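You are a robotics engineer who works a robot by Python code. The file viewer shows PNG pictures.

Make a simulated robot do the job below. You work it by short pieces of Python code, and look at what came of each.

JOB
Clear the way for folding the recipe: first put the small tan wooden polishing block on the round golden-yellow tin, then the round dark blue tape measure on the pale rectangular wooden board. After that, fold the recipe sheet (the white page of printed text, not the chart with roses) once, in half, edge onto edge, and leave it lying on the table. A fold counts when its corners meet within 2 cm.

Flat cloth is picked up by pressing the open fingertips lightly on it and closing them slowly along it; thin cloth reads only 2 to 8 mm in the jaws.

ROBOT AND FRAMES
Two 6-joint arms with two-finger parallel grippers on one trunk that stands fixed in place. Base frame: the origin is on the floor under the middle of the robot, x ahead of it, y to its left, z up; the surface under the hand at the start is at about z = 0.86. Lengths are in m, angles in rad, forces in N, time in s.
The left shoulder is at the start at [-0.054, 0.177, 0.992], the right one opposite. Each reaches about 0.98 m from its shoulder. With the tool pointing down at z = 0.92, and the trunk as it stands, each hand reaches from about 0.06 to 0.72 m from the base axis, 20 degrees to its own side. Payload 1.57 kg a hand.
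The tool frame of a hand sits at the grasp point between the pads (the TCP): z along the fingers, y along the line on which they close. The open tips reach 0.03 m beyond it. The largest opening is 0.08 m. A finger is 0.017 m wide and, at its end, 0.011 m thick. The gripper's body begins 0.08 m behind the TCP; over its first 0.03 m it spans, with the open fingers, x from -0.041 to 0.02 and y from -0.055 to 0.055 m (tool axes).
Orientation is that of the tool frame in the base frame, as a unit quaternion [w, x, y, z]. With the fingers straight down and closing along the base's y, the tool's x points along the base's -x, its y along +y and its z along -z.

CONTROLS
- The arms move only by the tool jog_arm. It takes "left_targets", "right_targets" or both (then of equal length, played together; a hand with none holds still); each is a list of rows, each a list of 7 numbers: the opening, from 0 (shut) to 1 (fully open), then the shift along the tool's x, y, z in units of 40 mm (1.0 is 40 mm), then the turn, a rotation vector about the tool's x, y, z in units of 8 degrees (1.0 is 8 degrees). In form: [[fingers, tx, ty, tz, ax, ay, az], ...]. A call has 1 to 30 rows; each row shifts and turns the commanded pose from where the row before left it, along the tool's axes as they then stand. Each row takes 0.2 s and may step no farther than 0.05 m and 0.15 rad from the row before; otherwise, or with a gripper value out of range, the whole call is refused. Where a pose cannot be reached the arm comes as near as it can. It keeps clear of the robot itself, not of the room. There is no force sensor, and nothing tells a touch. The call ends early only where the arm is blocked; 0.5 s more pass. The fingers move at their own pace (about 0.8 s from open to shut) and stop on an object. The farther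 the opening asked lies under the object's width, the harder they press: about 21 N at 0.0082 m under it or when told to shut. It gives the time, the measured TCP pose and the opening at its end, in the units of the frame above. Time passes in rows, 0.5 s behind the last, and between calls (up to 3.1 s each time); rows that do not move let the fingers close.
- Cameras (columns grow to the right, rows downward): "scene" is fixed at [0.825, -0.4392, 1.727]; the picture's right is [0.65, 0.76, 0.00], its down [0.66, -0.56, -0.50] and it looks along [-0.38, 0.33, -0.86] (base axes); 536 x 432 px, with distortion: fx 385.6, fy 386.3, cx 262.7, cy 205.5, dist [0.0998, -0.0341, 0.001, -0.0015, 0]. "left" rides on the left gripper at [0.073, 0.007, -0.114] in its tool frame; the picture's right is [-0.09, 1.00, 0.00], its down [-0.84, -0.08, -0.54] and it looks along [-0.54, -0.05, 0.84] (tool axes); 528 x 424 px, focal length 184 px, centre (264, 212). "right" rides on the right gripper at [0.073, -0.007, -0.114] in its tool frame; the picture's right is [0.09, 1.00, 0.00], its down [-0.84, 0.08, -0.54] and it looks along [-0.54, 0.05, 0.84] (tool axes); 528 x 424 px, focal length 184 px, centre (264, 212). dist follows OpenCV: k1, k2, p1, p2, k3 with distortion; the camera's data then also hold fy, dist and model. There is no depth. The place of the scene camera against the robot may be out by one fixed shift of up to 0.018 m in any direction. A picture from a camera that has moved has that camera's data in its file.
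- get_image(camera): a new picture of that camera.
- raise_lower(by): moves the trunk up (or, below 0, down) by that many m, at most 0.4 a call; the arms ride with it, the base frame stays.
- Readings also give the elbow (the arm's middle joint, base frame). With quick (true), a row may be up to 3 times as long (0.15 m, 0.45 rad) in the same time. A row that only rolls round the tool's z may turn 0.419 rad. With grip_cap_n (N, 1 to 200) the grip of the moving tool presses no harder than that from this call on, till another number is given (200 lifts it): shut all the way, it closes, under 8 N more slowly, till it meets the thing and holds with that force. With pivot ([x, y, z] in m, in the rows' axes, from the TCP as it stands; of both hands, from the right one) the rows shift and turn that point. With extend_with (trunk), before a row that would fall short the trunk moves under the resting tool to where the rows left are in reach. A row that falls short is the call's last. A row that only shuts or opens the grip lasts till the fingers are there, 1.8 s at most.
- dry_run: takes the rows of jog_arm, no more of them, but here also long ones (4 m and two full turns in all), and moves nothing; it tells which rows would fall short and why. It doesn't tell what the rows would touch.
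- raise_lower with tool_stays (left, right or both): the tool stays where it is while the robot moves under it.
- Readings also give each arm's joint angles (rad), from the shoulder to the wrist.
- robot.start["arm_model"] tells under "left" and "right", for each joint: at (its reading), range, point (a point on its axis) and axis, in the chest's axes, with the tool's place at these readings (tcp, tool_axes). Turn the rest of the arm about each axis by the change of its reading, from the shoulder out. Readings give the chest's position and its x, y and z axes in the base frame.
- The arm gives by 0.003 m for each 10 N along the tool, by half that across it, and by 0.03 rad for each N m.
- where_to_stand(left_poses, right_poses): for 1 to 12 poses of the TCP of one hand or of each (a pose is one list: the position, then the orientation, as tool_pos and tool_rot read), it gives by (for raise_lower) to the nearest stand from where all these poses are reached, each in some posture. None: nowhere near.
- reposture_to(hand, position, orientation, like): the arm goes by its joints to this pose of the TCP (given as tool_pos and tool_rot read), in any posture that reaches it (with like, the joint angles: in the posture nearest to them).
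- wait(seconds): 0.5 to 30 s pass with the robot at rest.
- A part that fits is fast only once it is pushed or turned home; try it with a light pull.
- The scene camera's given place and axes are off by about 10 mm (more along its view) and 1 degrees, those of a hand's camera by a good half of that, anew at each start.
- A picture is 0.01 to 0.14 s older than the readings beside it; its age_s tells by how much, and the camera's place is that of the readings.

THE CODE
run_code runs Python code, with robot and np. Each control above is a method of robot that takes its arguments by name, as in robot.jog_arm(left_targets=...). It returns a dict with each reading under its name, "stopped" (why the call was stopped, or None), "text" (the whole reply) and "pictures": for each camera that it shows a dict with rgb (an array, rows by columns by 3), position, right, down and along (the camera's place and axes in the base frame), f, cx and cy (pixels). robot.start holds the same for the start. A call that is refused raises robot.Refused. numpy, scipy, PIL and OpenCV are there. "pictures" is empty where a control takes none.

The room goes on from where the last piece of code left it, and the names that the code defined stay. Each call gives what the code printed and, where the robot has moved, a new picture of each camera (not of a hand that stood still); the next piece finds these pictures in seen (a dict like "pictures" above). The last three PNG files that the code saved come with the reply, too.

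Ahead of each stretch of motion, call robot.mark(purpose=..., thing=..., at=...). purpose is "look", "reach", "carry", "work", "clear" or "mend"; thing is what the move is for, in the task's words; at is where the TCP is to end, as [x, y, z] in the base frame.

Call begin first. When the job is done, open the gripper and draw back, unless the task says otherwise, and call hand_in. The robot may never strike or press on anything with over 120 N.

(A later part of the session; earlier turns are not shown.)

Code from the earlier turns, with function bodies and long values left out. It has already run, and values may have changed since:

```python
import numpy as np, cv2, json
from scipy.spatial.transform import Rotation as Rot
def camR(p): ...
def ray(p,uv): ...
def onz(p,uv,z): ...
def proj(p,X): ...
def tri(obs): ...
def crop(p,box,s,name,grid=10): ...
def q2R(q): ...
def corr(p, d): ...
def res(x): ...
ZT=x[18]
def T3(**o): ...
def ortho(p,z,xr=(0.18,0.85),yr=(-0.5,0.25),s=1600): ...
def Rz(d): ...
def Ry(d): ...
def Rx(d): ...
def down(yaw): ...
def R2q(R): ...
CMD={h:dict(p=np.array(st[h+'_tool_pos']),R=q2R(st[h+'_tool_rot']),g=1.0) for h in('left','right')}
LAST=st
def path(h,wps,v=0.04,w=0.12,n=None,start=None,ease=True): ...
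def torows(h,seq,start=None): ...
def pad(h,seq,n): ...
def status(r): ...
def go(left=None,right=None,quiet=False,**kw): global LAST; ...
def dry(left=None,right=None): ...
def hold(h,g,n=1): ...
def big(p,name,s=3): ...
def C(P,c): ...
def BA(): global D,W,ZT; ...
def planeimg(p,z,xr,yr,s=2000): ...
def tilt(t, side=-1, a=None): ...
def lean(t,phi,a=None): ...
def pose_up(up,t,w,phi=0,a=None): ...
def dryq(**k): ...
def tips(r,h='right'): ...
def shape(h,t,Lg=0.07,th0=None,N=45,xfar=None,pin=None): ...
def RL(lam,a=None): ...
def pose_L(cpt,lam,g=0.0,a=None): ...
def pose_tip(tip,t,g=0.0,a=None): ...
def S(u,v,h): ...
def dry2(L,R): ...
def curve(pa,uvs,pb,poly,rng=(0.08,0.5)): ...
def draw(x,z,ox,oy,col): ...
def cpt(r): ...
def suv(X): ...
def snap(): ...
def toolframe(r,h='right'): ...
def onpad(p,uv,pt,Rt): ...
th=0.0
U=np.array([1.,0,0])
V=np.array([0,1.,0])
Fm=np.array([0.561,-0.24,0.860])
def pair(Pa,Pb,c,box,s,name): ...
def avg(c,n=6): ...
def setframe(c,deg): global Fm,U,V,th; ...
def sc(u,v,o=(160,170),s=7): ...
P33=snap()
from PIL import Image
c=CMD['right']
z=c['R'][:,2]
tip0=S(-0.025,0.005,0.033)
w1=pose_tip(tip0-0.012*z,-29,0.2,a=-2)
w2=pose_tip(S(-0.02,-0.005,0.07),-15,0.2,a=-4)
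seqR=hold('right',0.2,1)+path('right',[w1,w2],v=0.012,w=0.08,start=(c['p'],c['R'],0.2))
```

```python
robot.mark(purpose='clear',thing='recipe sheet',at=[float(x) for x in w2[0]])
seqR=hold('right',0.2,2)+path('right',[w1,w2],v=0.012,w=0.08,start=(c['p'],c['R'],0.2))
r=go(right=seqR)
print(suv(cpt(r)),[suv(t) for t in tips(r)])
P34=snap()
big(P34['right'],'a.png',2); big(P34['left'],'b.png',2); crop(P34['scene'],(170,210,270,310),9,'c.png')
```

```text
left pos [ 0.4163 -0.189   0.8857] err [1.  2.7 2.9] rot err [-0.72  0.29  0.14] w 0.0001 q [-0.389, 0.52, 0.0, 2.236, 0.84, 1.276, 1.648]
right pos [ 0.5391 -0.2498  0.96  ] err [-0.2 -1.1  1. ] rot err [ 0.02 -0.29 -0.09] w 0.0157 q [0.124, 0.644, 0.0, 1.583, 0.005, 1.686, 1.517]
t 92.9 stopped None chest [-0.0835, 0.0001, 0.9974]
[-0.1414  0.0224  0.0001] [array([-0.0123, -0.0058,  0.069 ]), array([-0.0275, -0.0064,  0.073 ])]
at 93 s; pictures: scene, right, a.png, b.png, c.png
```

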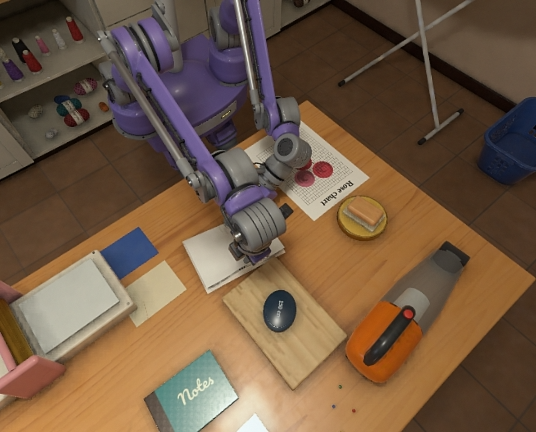

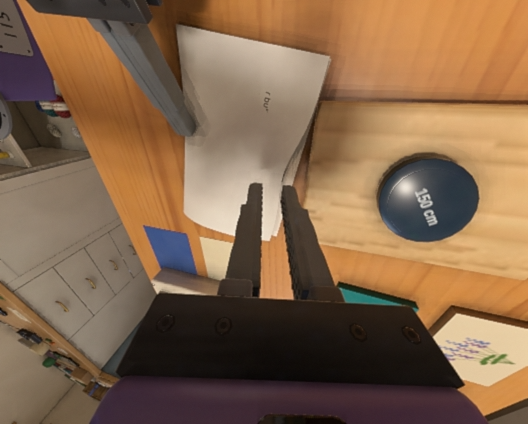

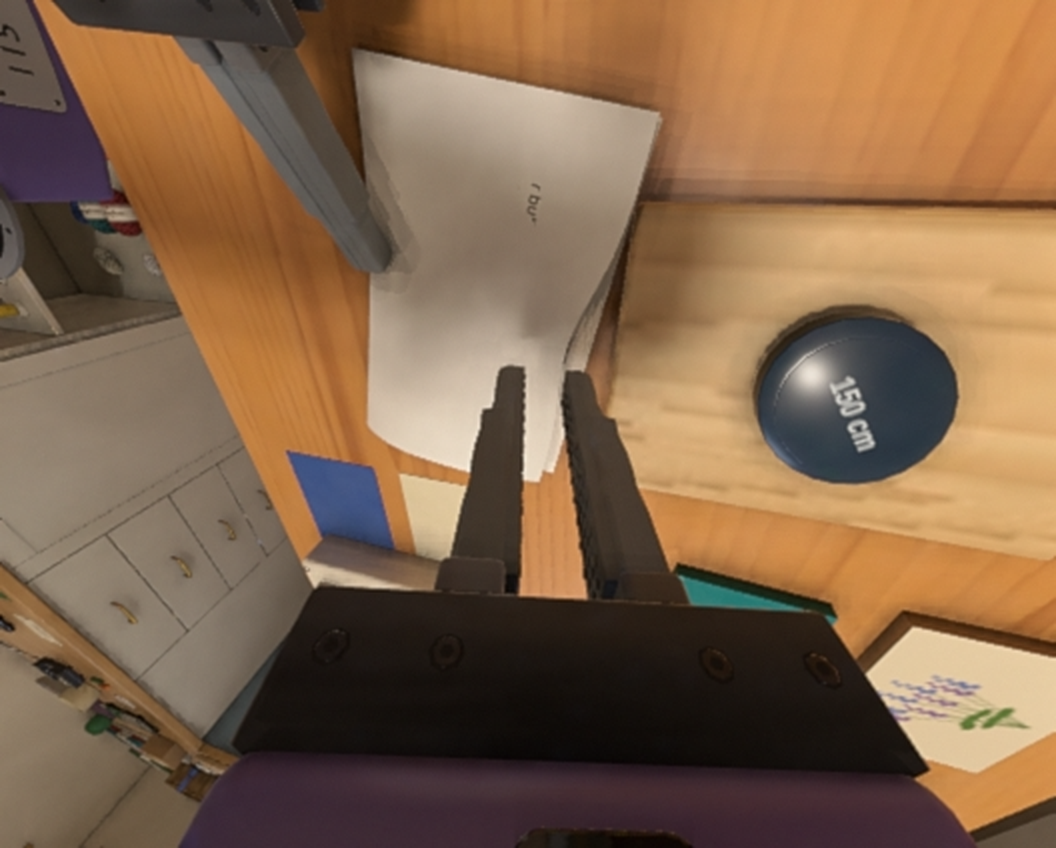

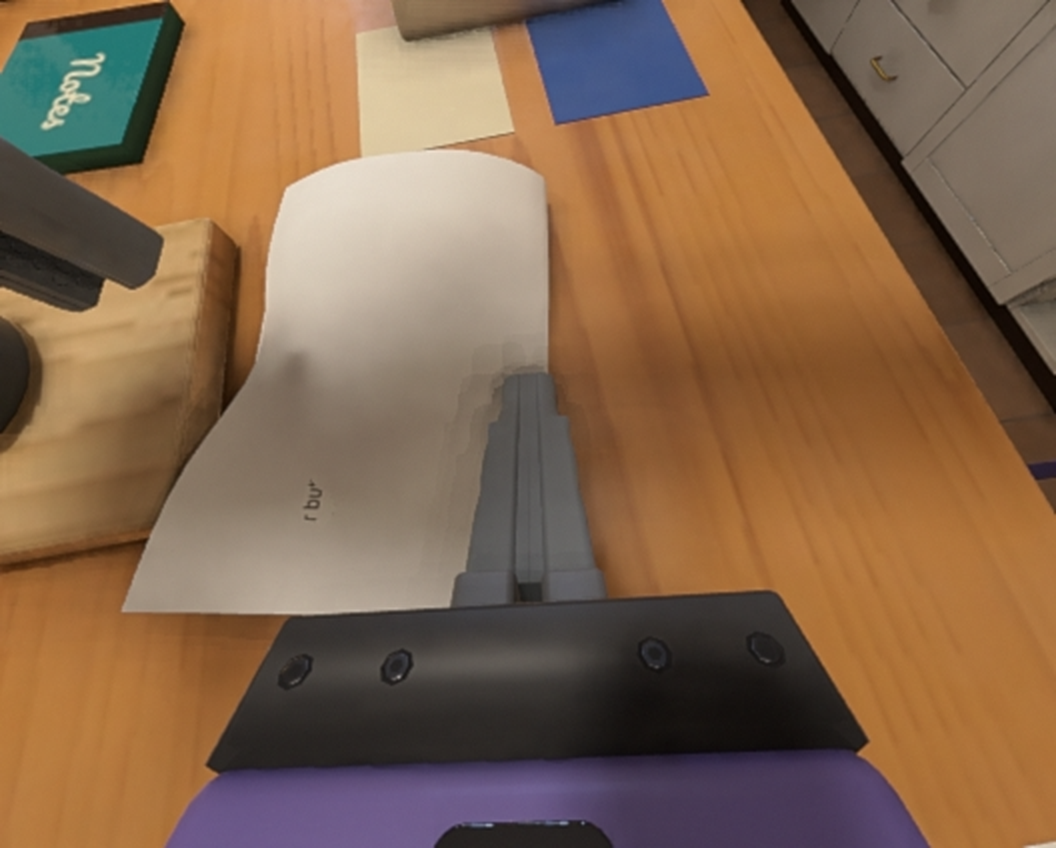

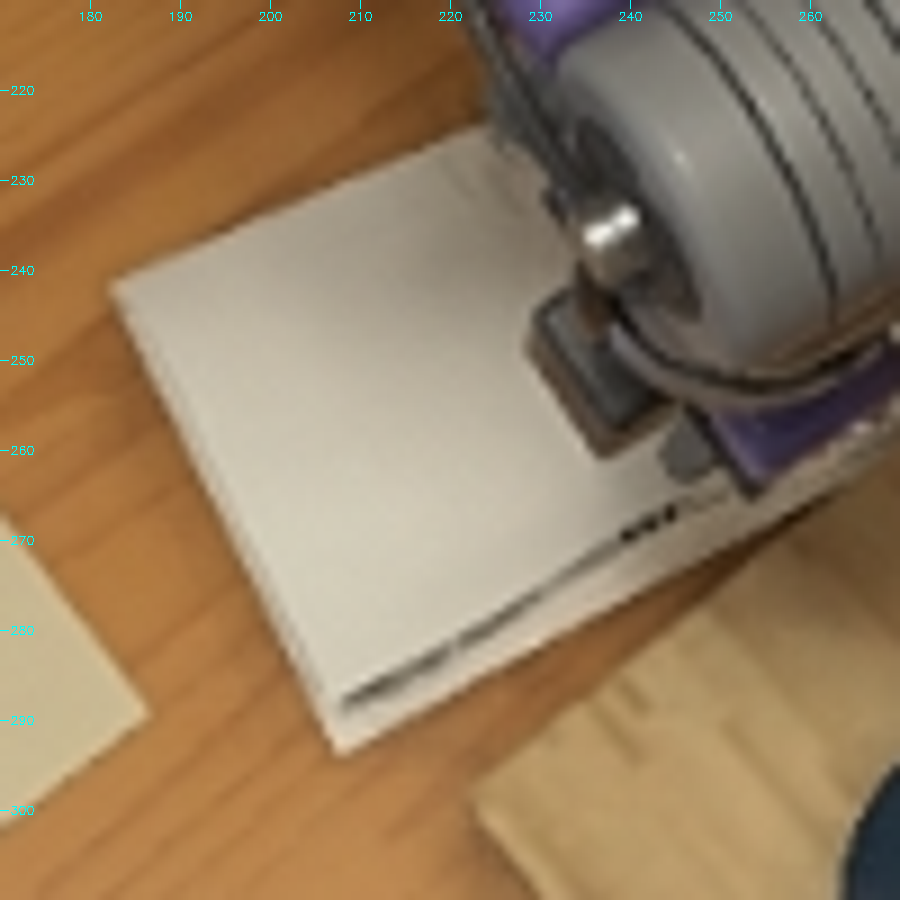

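```python
crop(P34['right'],(160,160,310,260),7,'a.png')
crop(P34['left'],(110,60,290,200),6,'b.png')
crop(P34['right'],(160,10,350,160),6,'c.png')
```

```text
at 93 s; pictures: a.png, b.png, c.png
```

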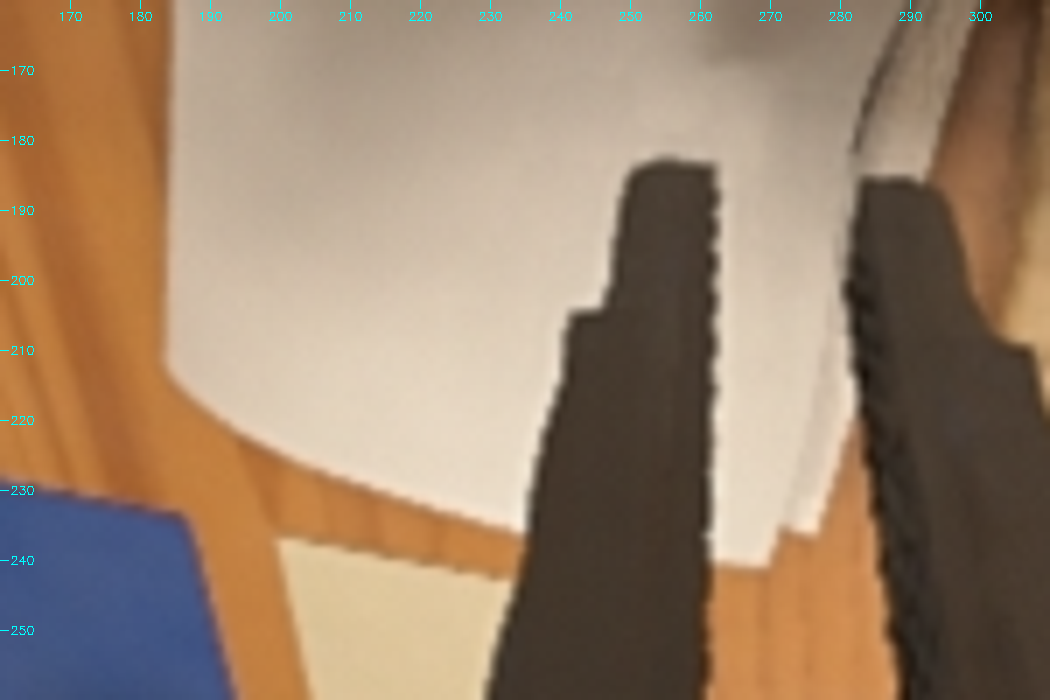

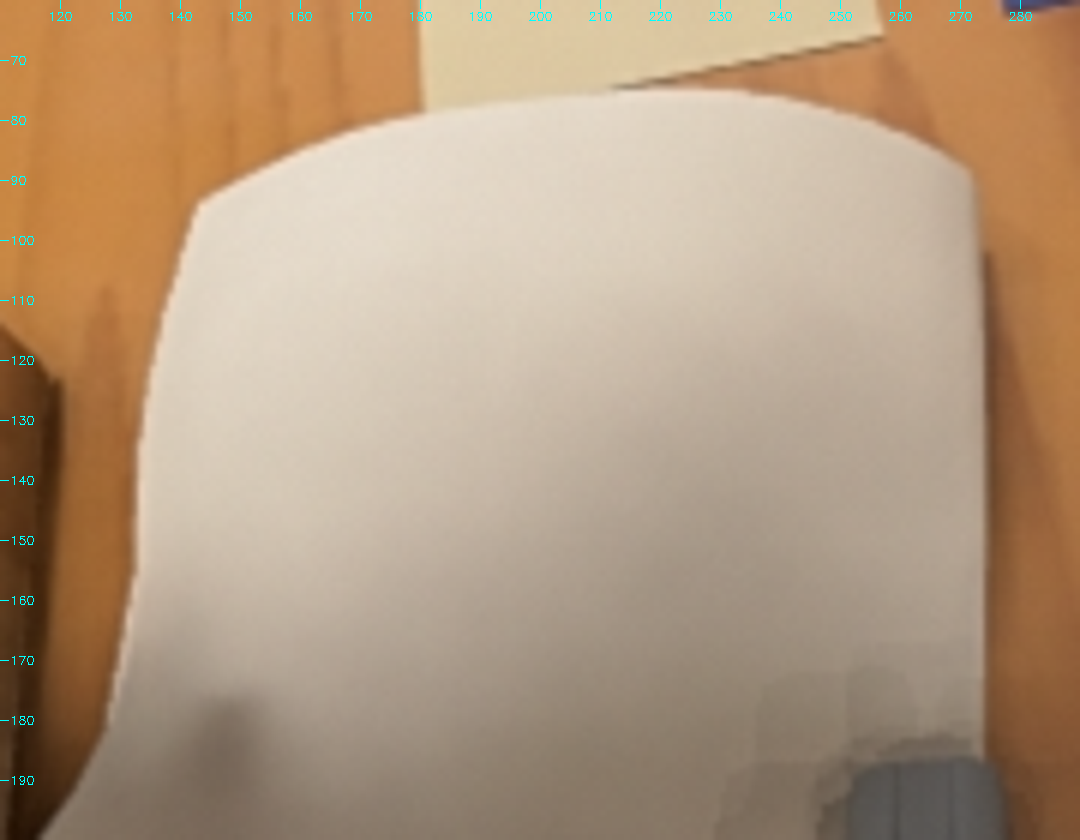

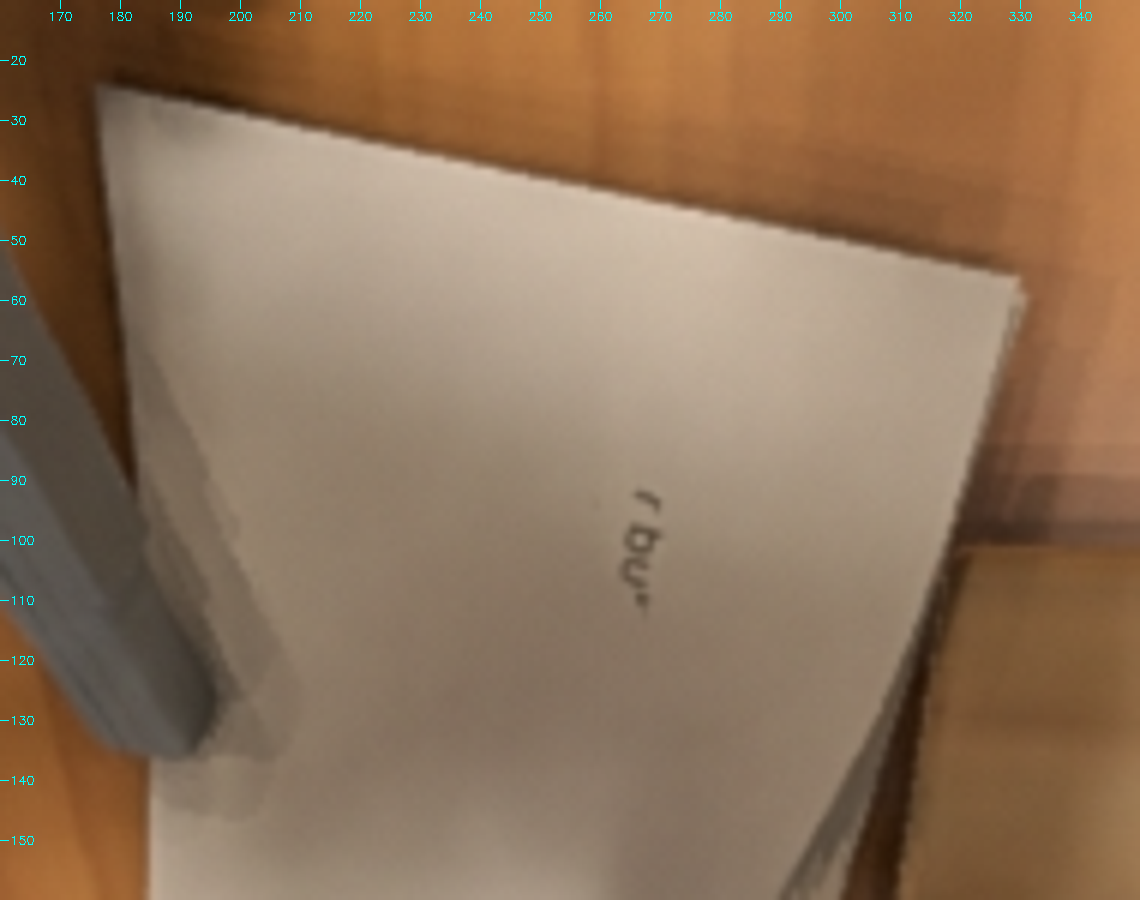

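```python
cl,cr,cs=C(P34,'left'),C(P34,'right'),C(P34,'scene')
def T(obs):
    o=tri(obs); 
    X=o[0] if isinstance(o,tuple) else o
    return suv(X), (o[1:] if isinstance(o,tuple) else None)
print('topR',T([(cl,(143.2,94)),(cr,(270,241.2))]), T([(cl,(143.2,94)),(cr,(270,241.2)),(cs,(207.5,288.5))]))
print('botR',T([(cr,(276.8,236.5)),(cs,(207.8,294))]), suv(onz(cr,(276.8,236.5),ZT+0.001)), suv(onz(cs,(207.8,294),ZT+0.001)))
print('foldR',T([(cl,(272,88.5)),(cr,(183.6,213))]),T([(cl,(272,88.5)),(cr,(183.6,213)),(cs,(182.2,242))]))
print('topL',T([(cl,(61,305.5)),(cr,(330,56))]))
print('botL',suv(onz(cr,(331.3,59),ZT+0.001)))
print('foldL',suv(onz(cr,(176,24),ZT+0.002)),suv(onz(cr,(176,24),ZT+0.008)))
for uv in [(180,70),(183,100),(185,140),(184.5,180),(183.6,210)]: print(uv,suv(onz(cr,uv,ZT+0.002)))
# right side edge: intersect left rays with plane v=const
def onv(cam,uv,v):
    a=onz(cam,uv,ZT); o=np.array(cam['position']); sa,so=suv(a),suv(o); t=(v-so[1])/(sa[1]-so[1]); return so+t*(sa-so)
for uv in [(143.2,94),(160,85),(180,79),(200,76),(220,75),(240,76),(260,82),(272,88.5)]: print(uv,onv(cl,uv,-0.105))
```

```text
topR (array([-0.0167, -0.1085,  0.0152]), ([array([0. , 0.7]), array([-0.3,  0.4])],)) (array([-0.0168, -0.1071,  0.0161]), ([array([-0.7,  0.9]), array([-0.3,  0.1]), array([-0.3, -0. ])],))
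botR (array([-0.0104, -0.1108, -0.002 ]), ([array([-0.6,  0.1]), array([0.3, 0.3])],)) [-0.0094 -0.108   0.0007] [-0.0103 -0.1112  0.0007]
foldR (array([-0.1556, -0.1023,  0.0119]), ([array([ 0. , -0.1]), array([ 0., -0.])],)) (array([-0.1551, -0.1014,  0.0126]), ([array([-0.3, -0. ]), array([-0. , -0.2]), array([-0.1, -0. ])],))
topL (array([0.0025, 0.0954, 0.0271]), ([array([-0.6,  1.5]), array([-0.4,  1.5])],))
botL [0.004  0.0984 0.0007]
foldL [-0.144   0.1101  0.0017] [-0.1398  0.1089  0.0077]
(180, 70) [-0.1446  0.0754  0.0017]
(183, 100) [-0.1445  0.0484  0.0017]
(185, 140) [-0.1473  0.0048  0.0017]
(184.5, 180) [-0.1549 -0.0514  0.0017]
(183.6, 210) [-0.1631 -0.1051  0.0017]
(143.2, 94) [-0.0196 -0.105   0.0186]
(160, 85) [-0.0424 -0.105   0.026 ]
(180, 79) [-0.065  -0.105   0.0297]
(200, 76) [-0.0855 -0.105   0.0304]
(220, 75) [-0.1051 -0.105   0.0293]
(240, 76) [-0.1243 -0.105   0.0263]
(260, 82) [-0.1435 -0.105   0.0181]
(272, 88.5) [-0.1557 -0.105   0.0097]
at 93 s; pictures: none, as the robot has not moved
```

```python
crop(P34['scene'],(245,220,305,280),15,'a.png')
crop(P34['left'],(30,170,170,350),6,'b.png')
print(suv(cl['position']),suv(cr['position']),suv(cs['position']))
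for h in [0.001,0.01,0.02,0.03]:
    print(h,suv(onz(cl,(61,305.5),ZT+h)),suv(onz(cr,(330,56),ZT+h)),proj(cs,onz(cr,(330,56),ZT+h)))
```

```text
[-0.1457  0.081   0.1568] [0.0044 0.0685 0.2122] [ 0.3039 -0.1576  0.8704]
0.001 [0.0324 0.0972 0.0007] [0.0023 0.1003 0.0007] [286.1605 251.409 ]
0.01 [0.0221 0.0963 0.0097] [0.0024 0.0989 0.0097] [285.8874 250.1739]
0.02 [0.0107 0.0953 0.0197] [0.0025 0.0974 0.0197] [285.5785 248.7767]
0.03 [-0.0007  0.0942  0.0297] [0.0026 0.0959 0.0297] [285.2637 247.3525]
at 93 s; pictures: a.png, b.png
```

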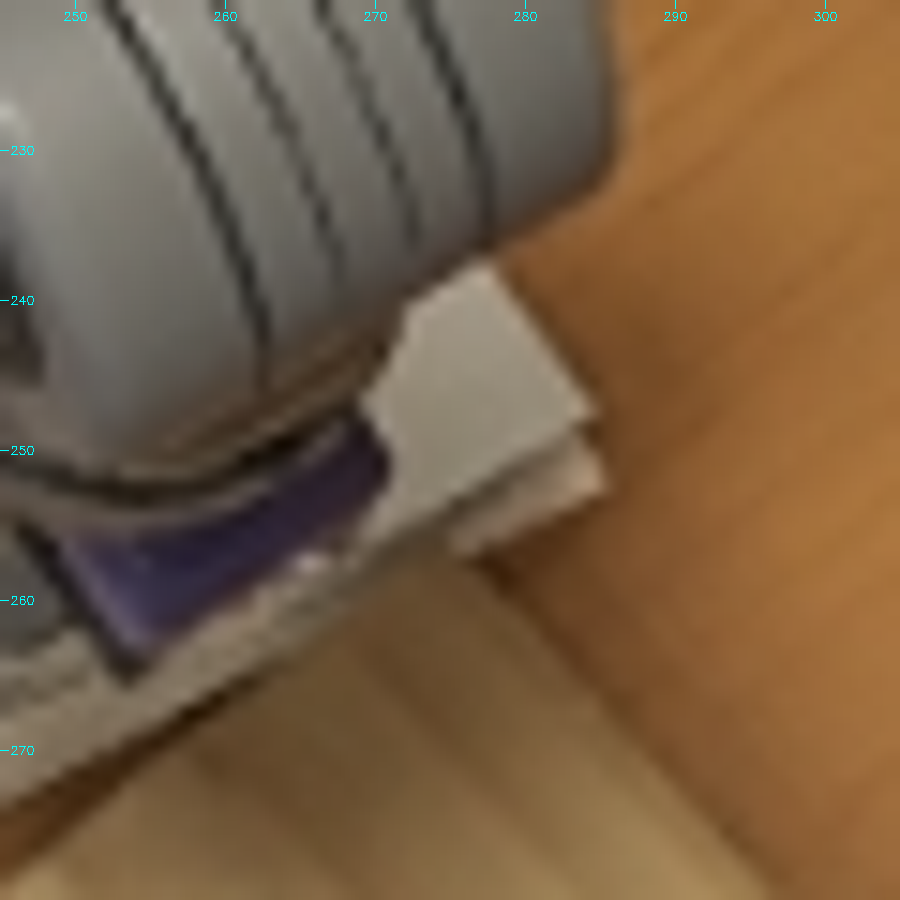

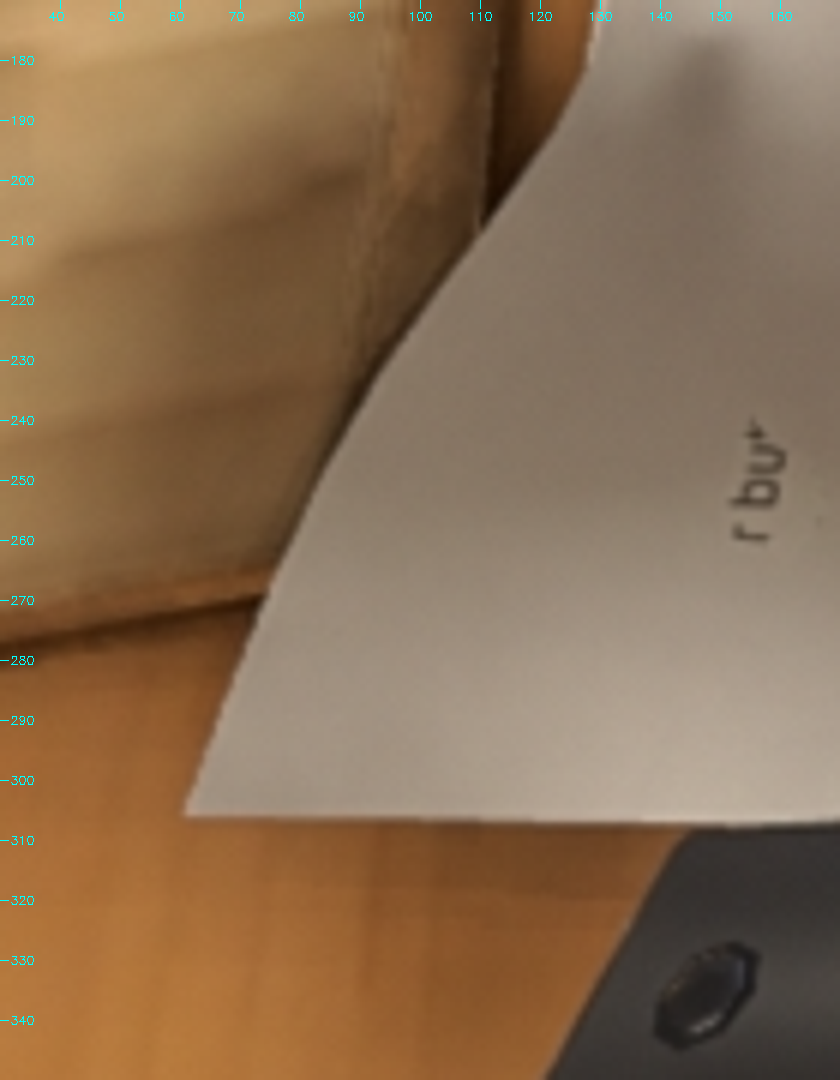

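```python
o=S(-0.0035,-0.0055,0); cL=cpt(LAST); cLcmd=CMD['left']['p']+0.03*CMD['left']['R'][:,2]-0.0085*CMD['left']['R'][:,0]
setframe((o[0],o[1]),-10.3)
print(Fm,U,V,th,suv(cL),suv(cLcmd))
def pose_R(c,lam,g=0.0,a=None):
    R=Rz(th if a is None else a)@Rx(lam)@down(-90); return (np.array(c)+0.0085*R[:,0]-0.03*R[:,2],R,g)
def cptR(r):
    p=np.array(r['right_tool_pos']);R=q2R(np.array(r['right_tool_rot'])); return p+0.03*R[:,2]-0.0085*R[:,0]
print(pose_R(S(-0.14,-0.022,0),35))
for lam in [30,35,40,45]:
    sq=path('right',[pose_R(S(-0.125,-0.03,0.045),lam-3),pose_R(S(-0.14,-0.024,0.012),lam),pose_R(S(-0.14,-0.024,-0.002),lam),pose_R(S(-0.14,-0.105,-0.002),lam)],v=0.03,w=0.12)
    print(lam,len(sq),dryq(right=sq))
Image.fromarray(ortho(cs,ZT,(0.18,0.85),(-0.8,0.0),1200)).save('a.png')
```

```text
[ 0.5479 -0.2506  0.86  ] [ 0.9839 -0.1788  0.    ] [0.1788 0.9839 0.    ] -10.3 [-0.1394  0.0192  0.0001] [-0.1398  0.0168 -0.003 ]
(array([ 0.4044, -0.2572,  0.8894]), array([[ 0.1465,  0.9839,  0.1026],
       [ 0.806 , -0.1788,  0.5643],
       [ 0.5736,  0.    , -0.8192]]), 0.0)
30 11 every row is in reach
35 12 every row is in reach
40 12 every row is in reach
45 13 every row is in reach
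at 93 s; pictures: scene, a.png
```

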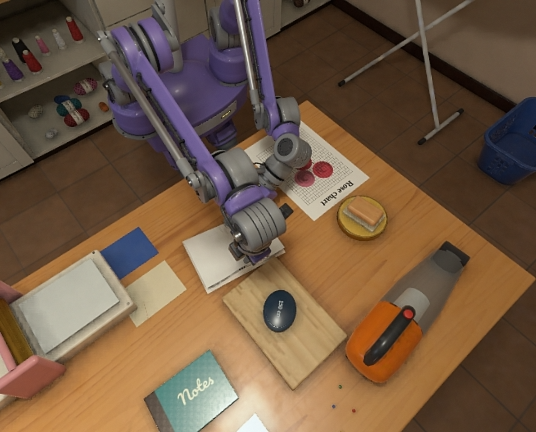

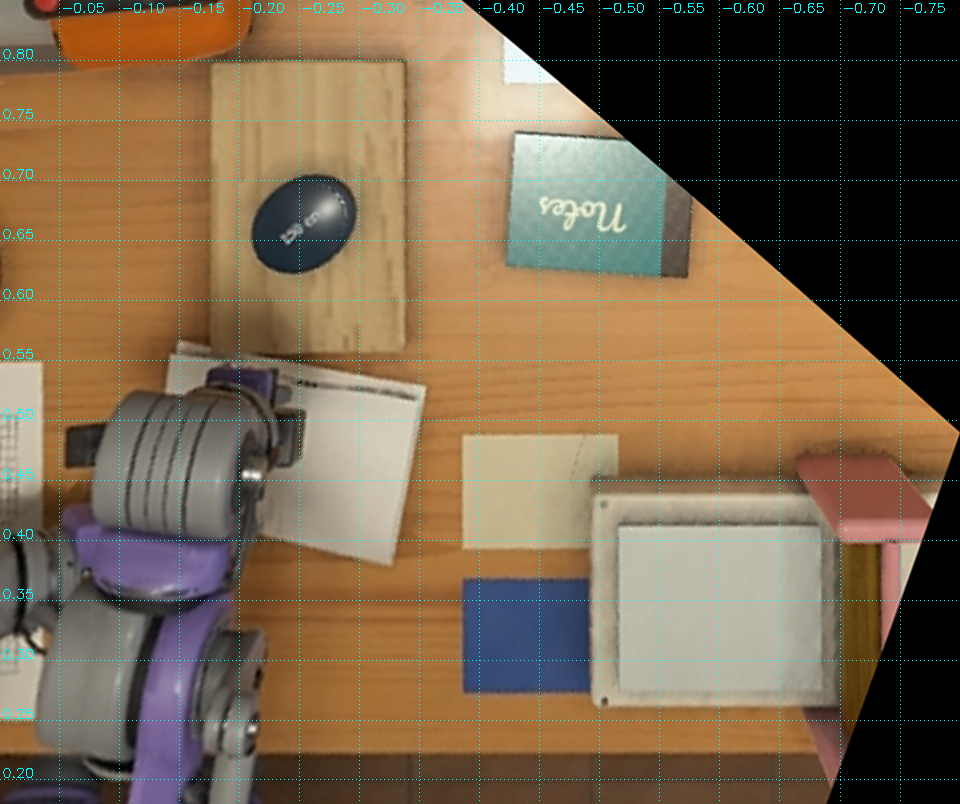

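```python
LAM=40
wR=[pose_R(S(-0.12,-0.032,0.045),LAM-4),pose_R(S(-0.14,-0.026,0.012),LAM)]
sq=path('right',wR,v=0.03,w=0.11)
sq+=path('right',[pose_R(S(-0.14,-0.025,-0.002),LAM)],n=3,start=sq[-1],ease=False)
tL=pose_L(S(-0.1402,0.0125,-0.007),50)
sl=hold('left',0.0,len(sq)-4)+path('left',[tL],n=4)
print(len(sq),len(sl),Rot.from_matrix(CMD['left']['R'].T@tL[1]).magnitude())
tL=(CMD['left']['p']+np.array([0,0,-0.004])-0.003*V,CMD['left']['R'],0.0)
sl=hold('left',0.0,len(sq)-4)+path('left',[tL],n=4)
print(dry2(sl,sq))
robot.mark(purpose='work',thing='fold of the recipe sheet',at=[float(x) for x in pose_R(S(-0.14,-0.105,-0.002),LAM)[0]])
r=go(left=sl,right=sq)
print(suv(cpt(r)),suv(cptR(r)))
P35=snap()
big(P35['right'],'a.png',2); big(P35['left'],'b.png',2); crop(P35['scene'],(170,190,300,310),7,'c.png')
```

```text
13 13 0.06283185307179617
every row is in reach
left pos [ 0.416  -0.1889  0.8856] err [1.2 5.7 6.8] rot err [-0.91  0.19  0.28] w 0.0001 q [-0.389, 0.524, 0.0, 2.241, 0.843, 1.271, 1.648]
right pos [ 0.4035 -0.2641  0.8895] err [ 0.1 -1.4  3.1] rot err [ 0.28 -0.13 -0.1 ] w 0.0 q [0.496, 0.379, 0.0, 2.231, 0.733, 1.677, 1.244]
t 95.9 stopped None chest [-0.0851, 0.0016, 0.9972]
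[-0.1396  0.0192  0.0001] [-0.1396 -0.0262  0.0011]
at 96 s; pictures: scene, right, a.png, b.png, c.png
```

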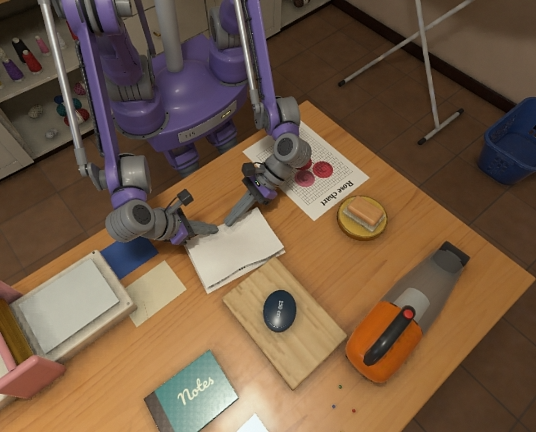

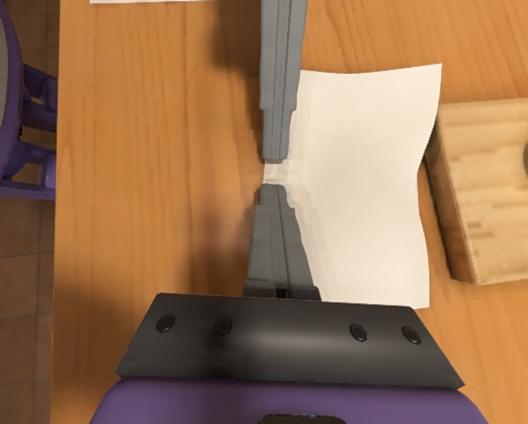

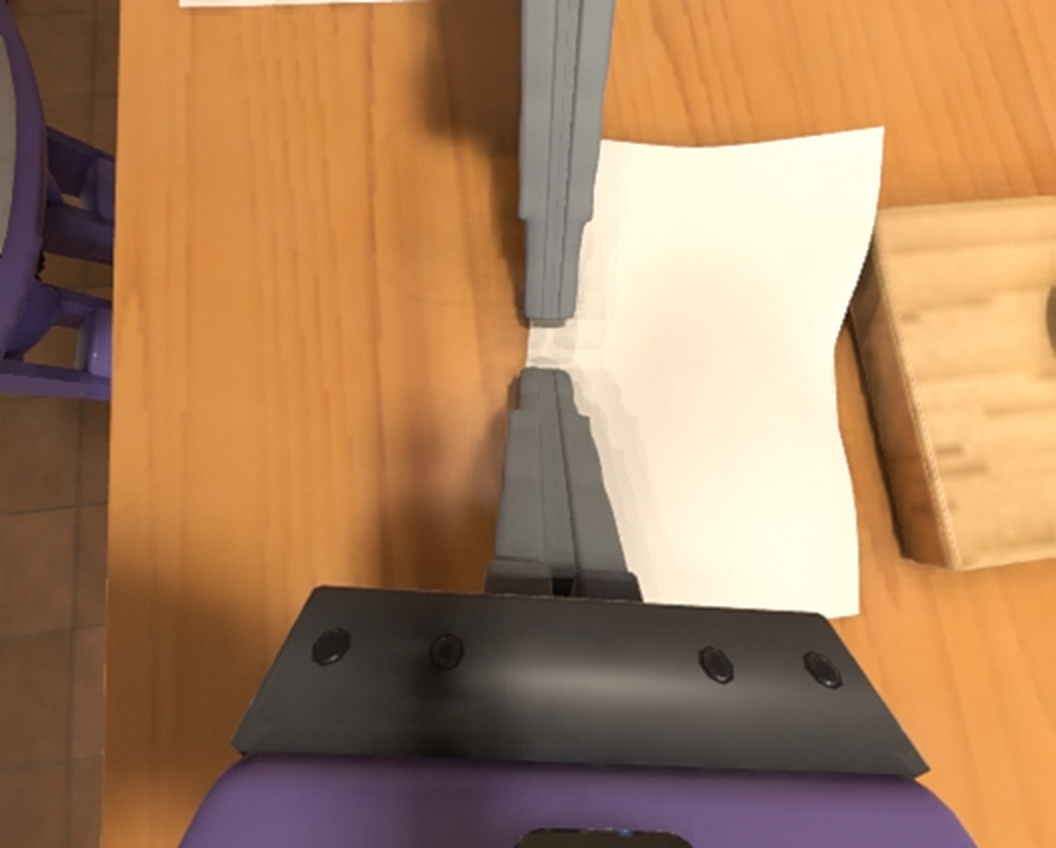

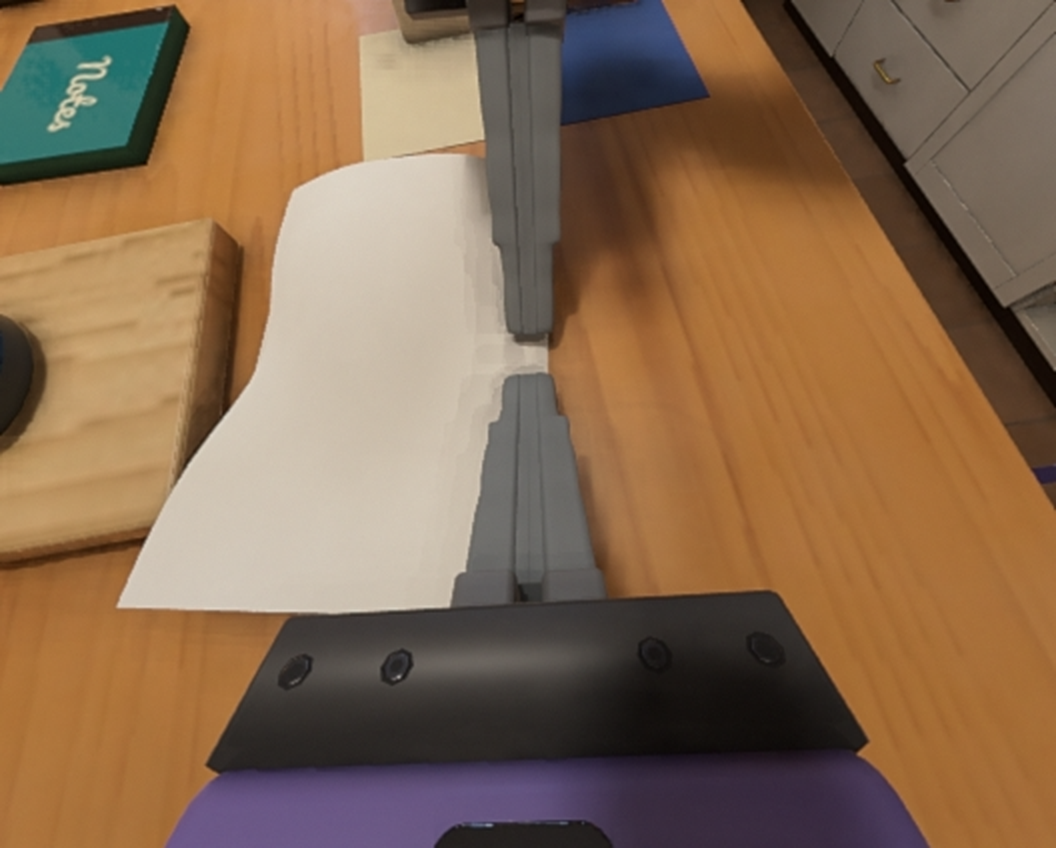

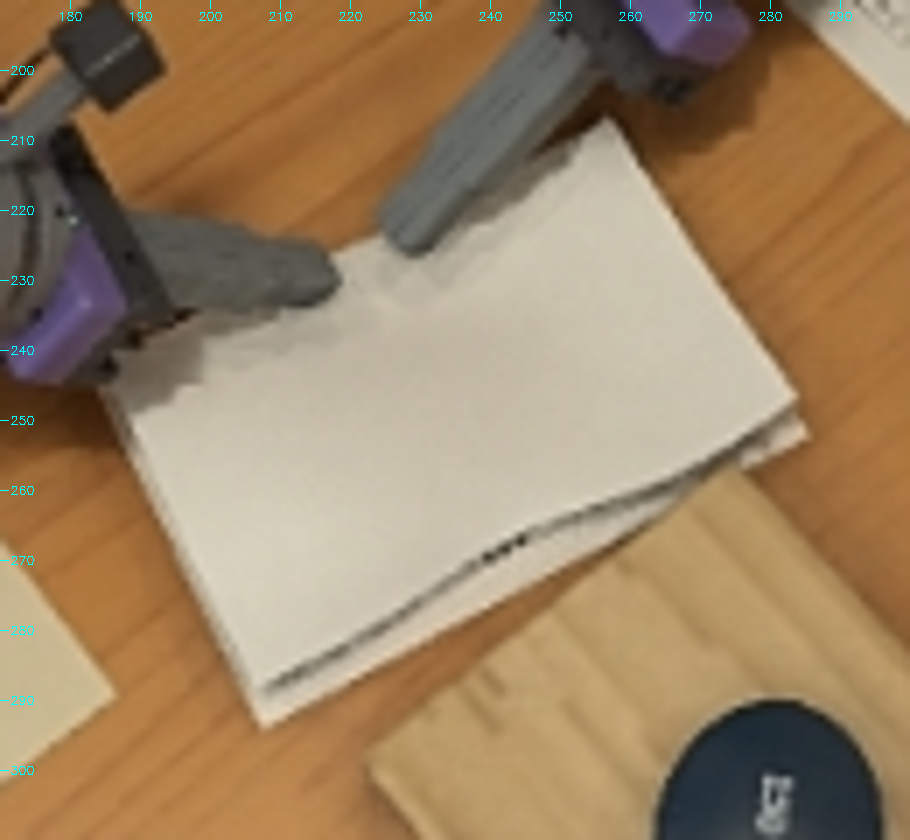

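```python
sq=path('right',[pose_R(S(-0.1402,-0.092,-0.002),LAM)],v=0.012)
r=go(right=sq)
print(suv(cpt(r)),suv(cptR(r)))
P36=snap()
big(P36['right'],'a.png',2); big(P36['left'],'b.png',2); crop(P36['scene'],(170,190,300,310),7,'c.png')
```

```text
left pos [ 0.4159 -0.1911  0.8857] err [1.1 3.5 6.9] rot err [-1.26  0.29  0.07] w 0.0001 q [-0.391, 0.524, 0.0, 2.243, 0.846, 1.271, 1.648]
right pos [ 0.3934 -0.3256  0.8882] err [2.2 3.  1.8] rot err [ 0.68 -0.27 -0.05] w 0.0 q [0.621, 0.443, 0.0, 2.206, 0.726, 1.763, 1.15]
t 98.3 stopped None chest [-0.0849, 0.0019, 0.997]
[-0.1394  0.0168  0.0003] [-0.1385 -0.0883 -0.0001]
at 98 s; pictures: scene, right, a.png, b.png, c.png
```

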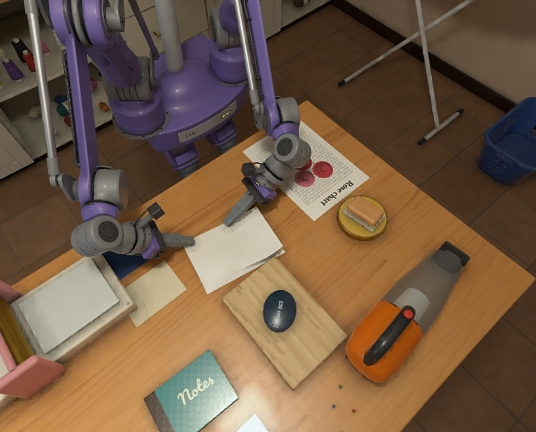

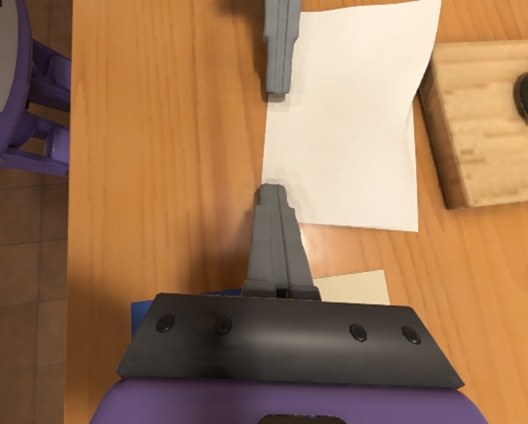

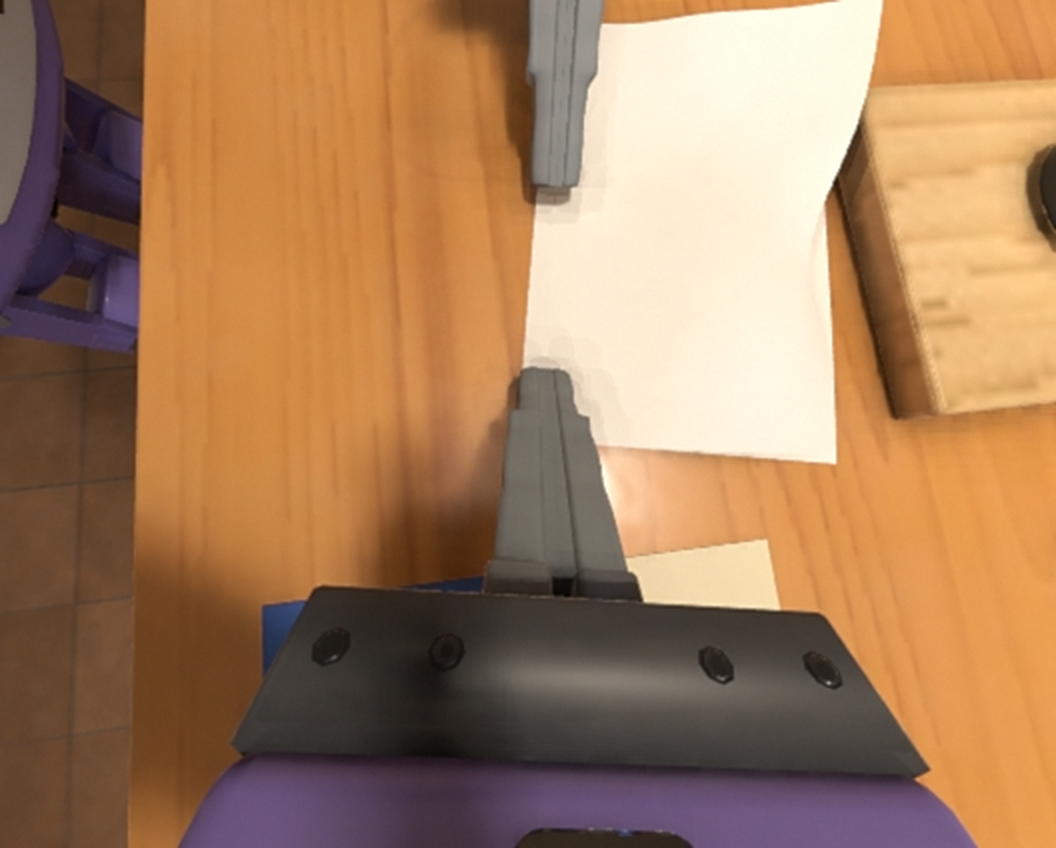

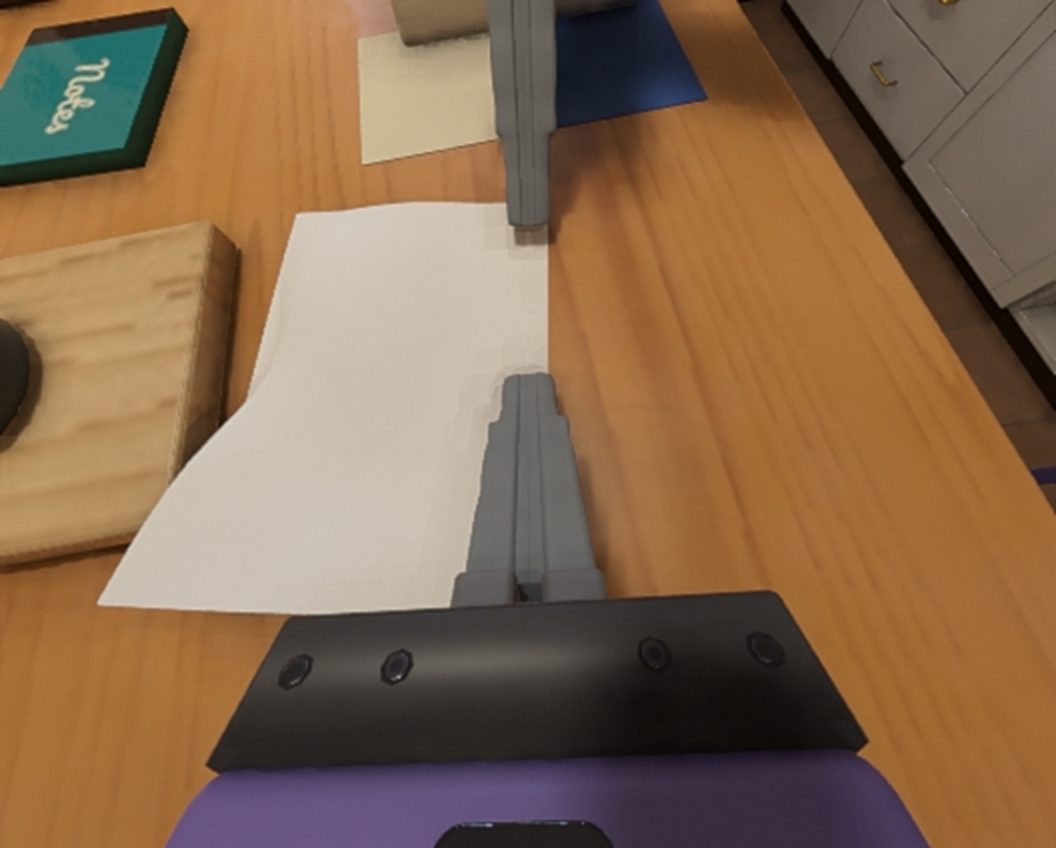

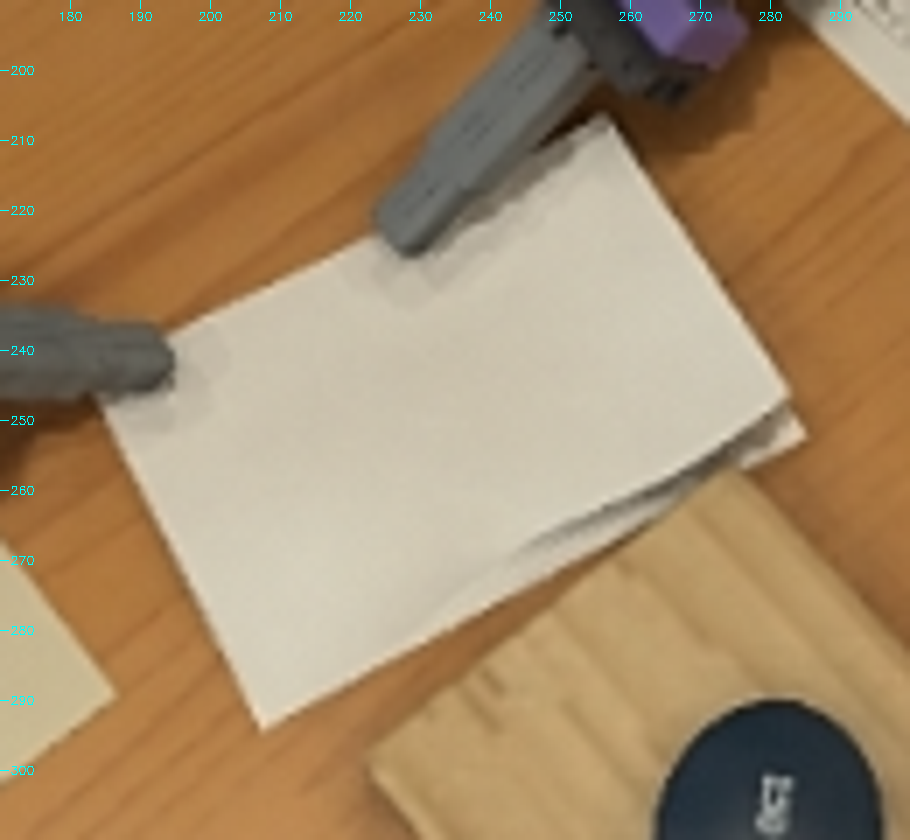

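```python
cl,cr,cs=C(P36,'left'),C(P36,'right'),C(P36,'scene')
crop(P36['right'],(380,0,480,140),8,'a.png')
crop(P36['left'],(30,170,170,330),6,'b.png')
crop(P36['scene'],(235,225,305,285),14,'c.png')
print('topL',T([(cl,(49,302)),(cs,(283,246.3))]))
print('botL',suv(onz(cs,(285,252.4),ZT+0.001)))
print('R corner',T([(cl,(148.5,107)),(cr,(418,231.5)),(cs,(207.5,294.5))]))
bx=suv(np.array([0.561,-0.18,0.879])); print('board corner',bx)
```

```text
topL (array([-0.0032,  0.0966,  0.0353]), ([array([-0.2,  0.4]), array([-0.1,  0. ])],))
botL [-0.      0.1021  0.0007]
R corner (array([-0.0004, -0.1073, -0.0012]), ([array([-0.8, -0.1]), array([-0.9, -0.1]), array([-0.2, -0. ])],))
board corner [0.0003 0.0718 0.019 ]
at 98 s; pictures: a.png, b.png, c.png
```

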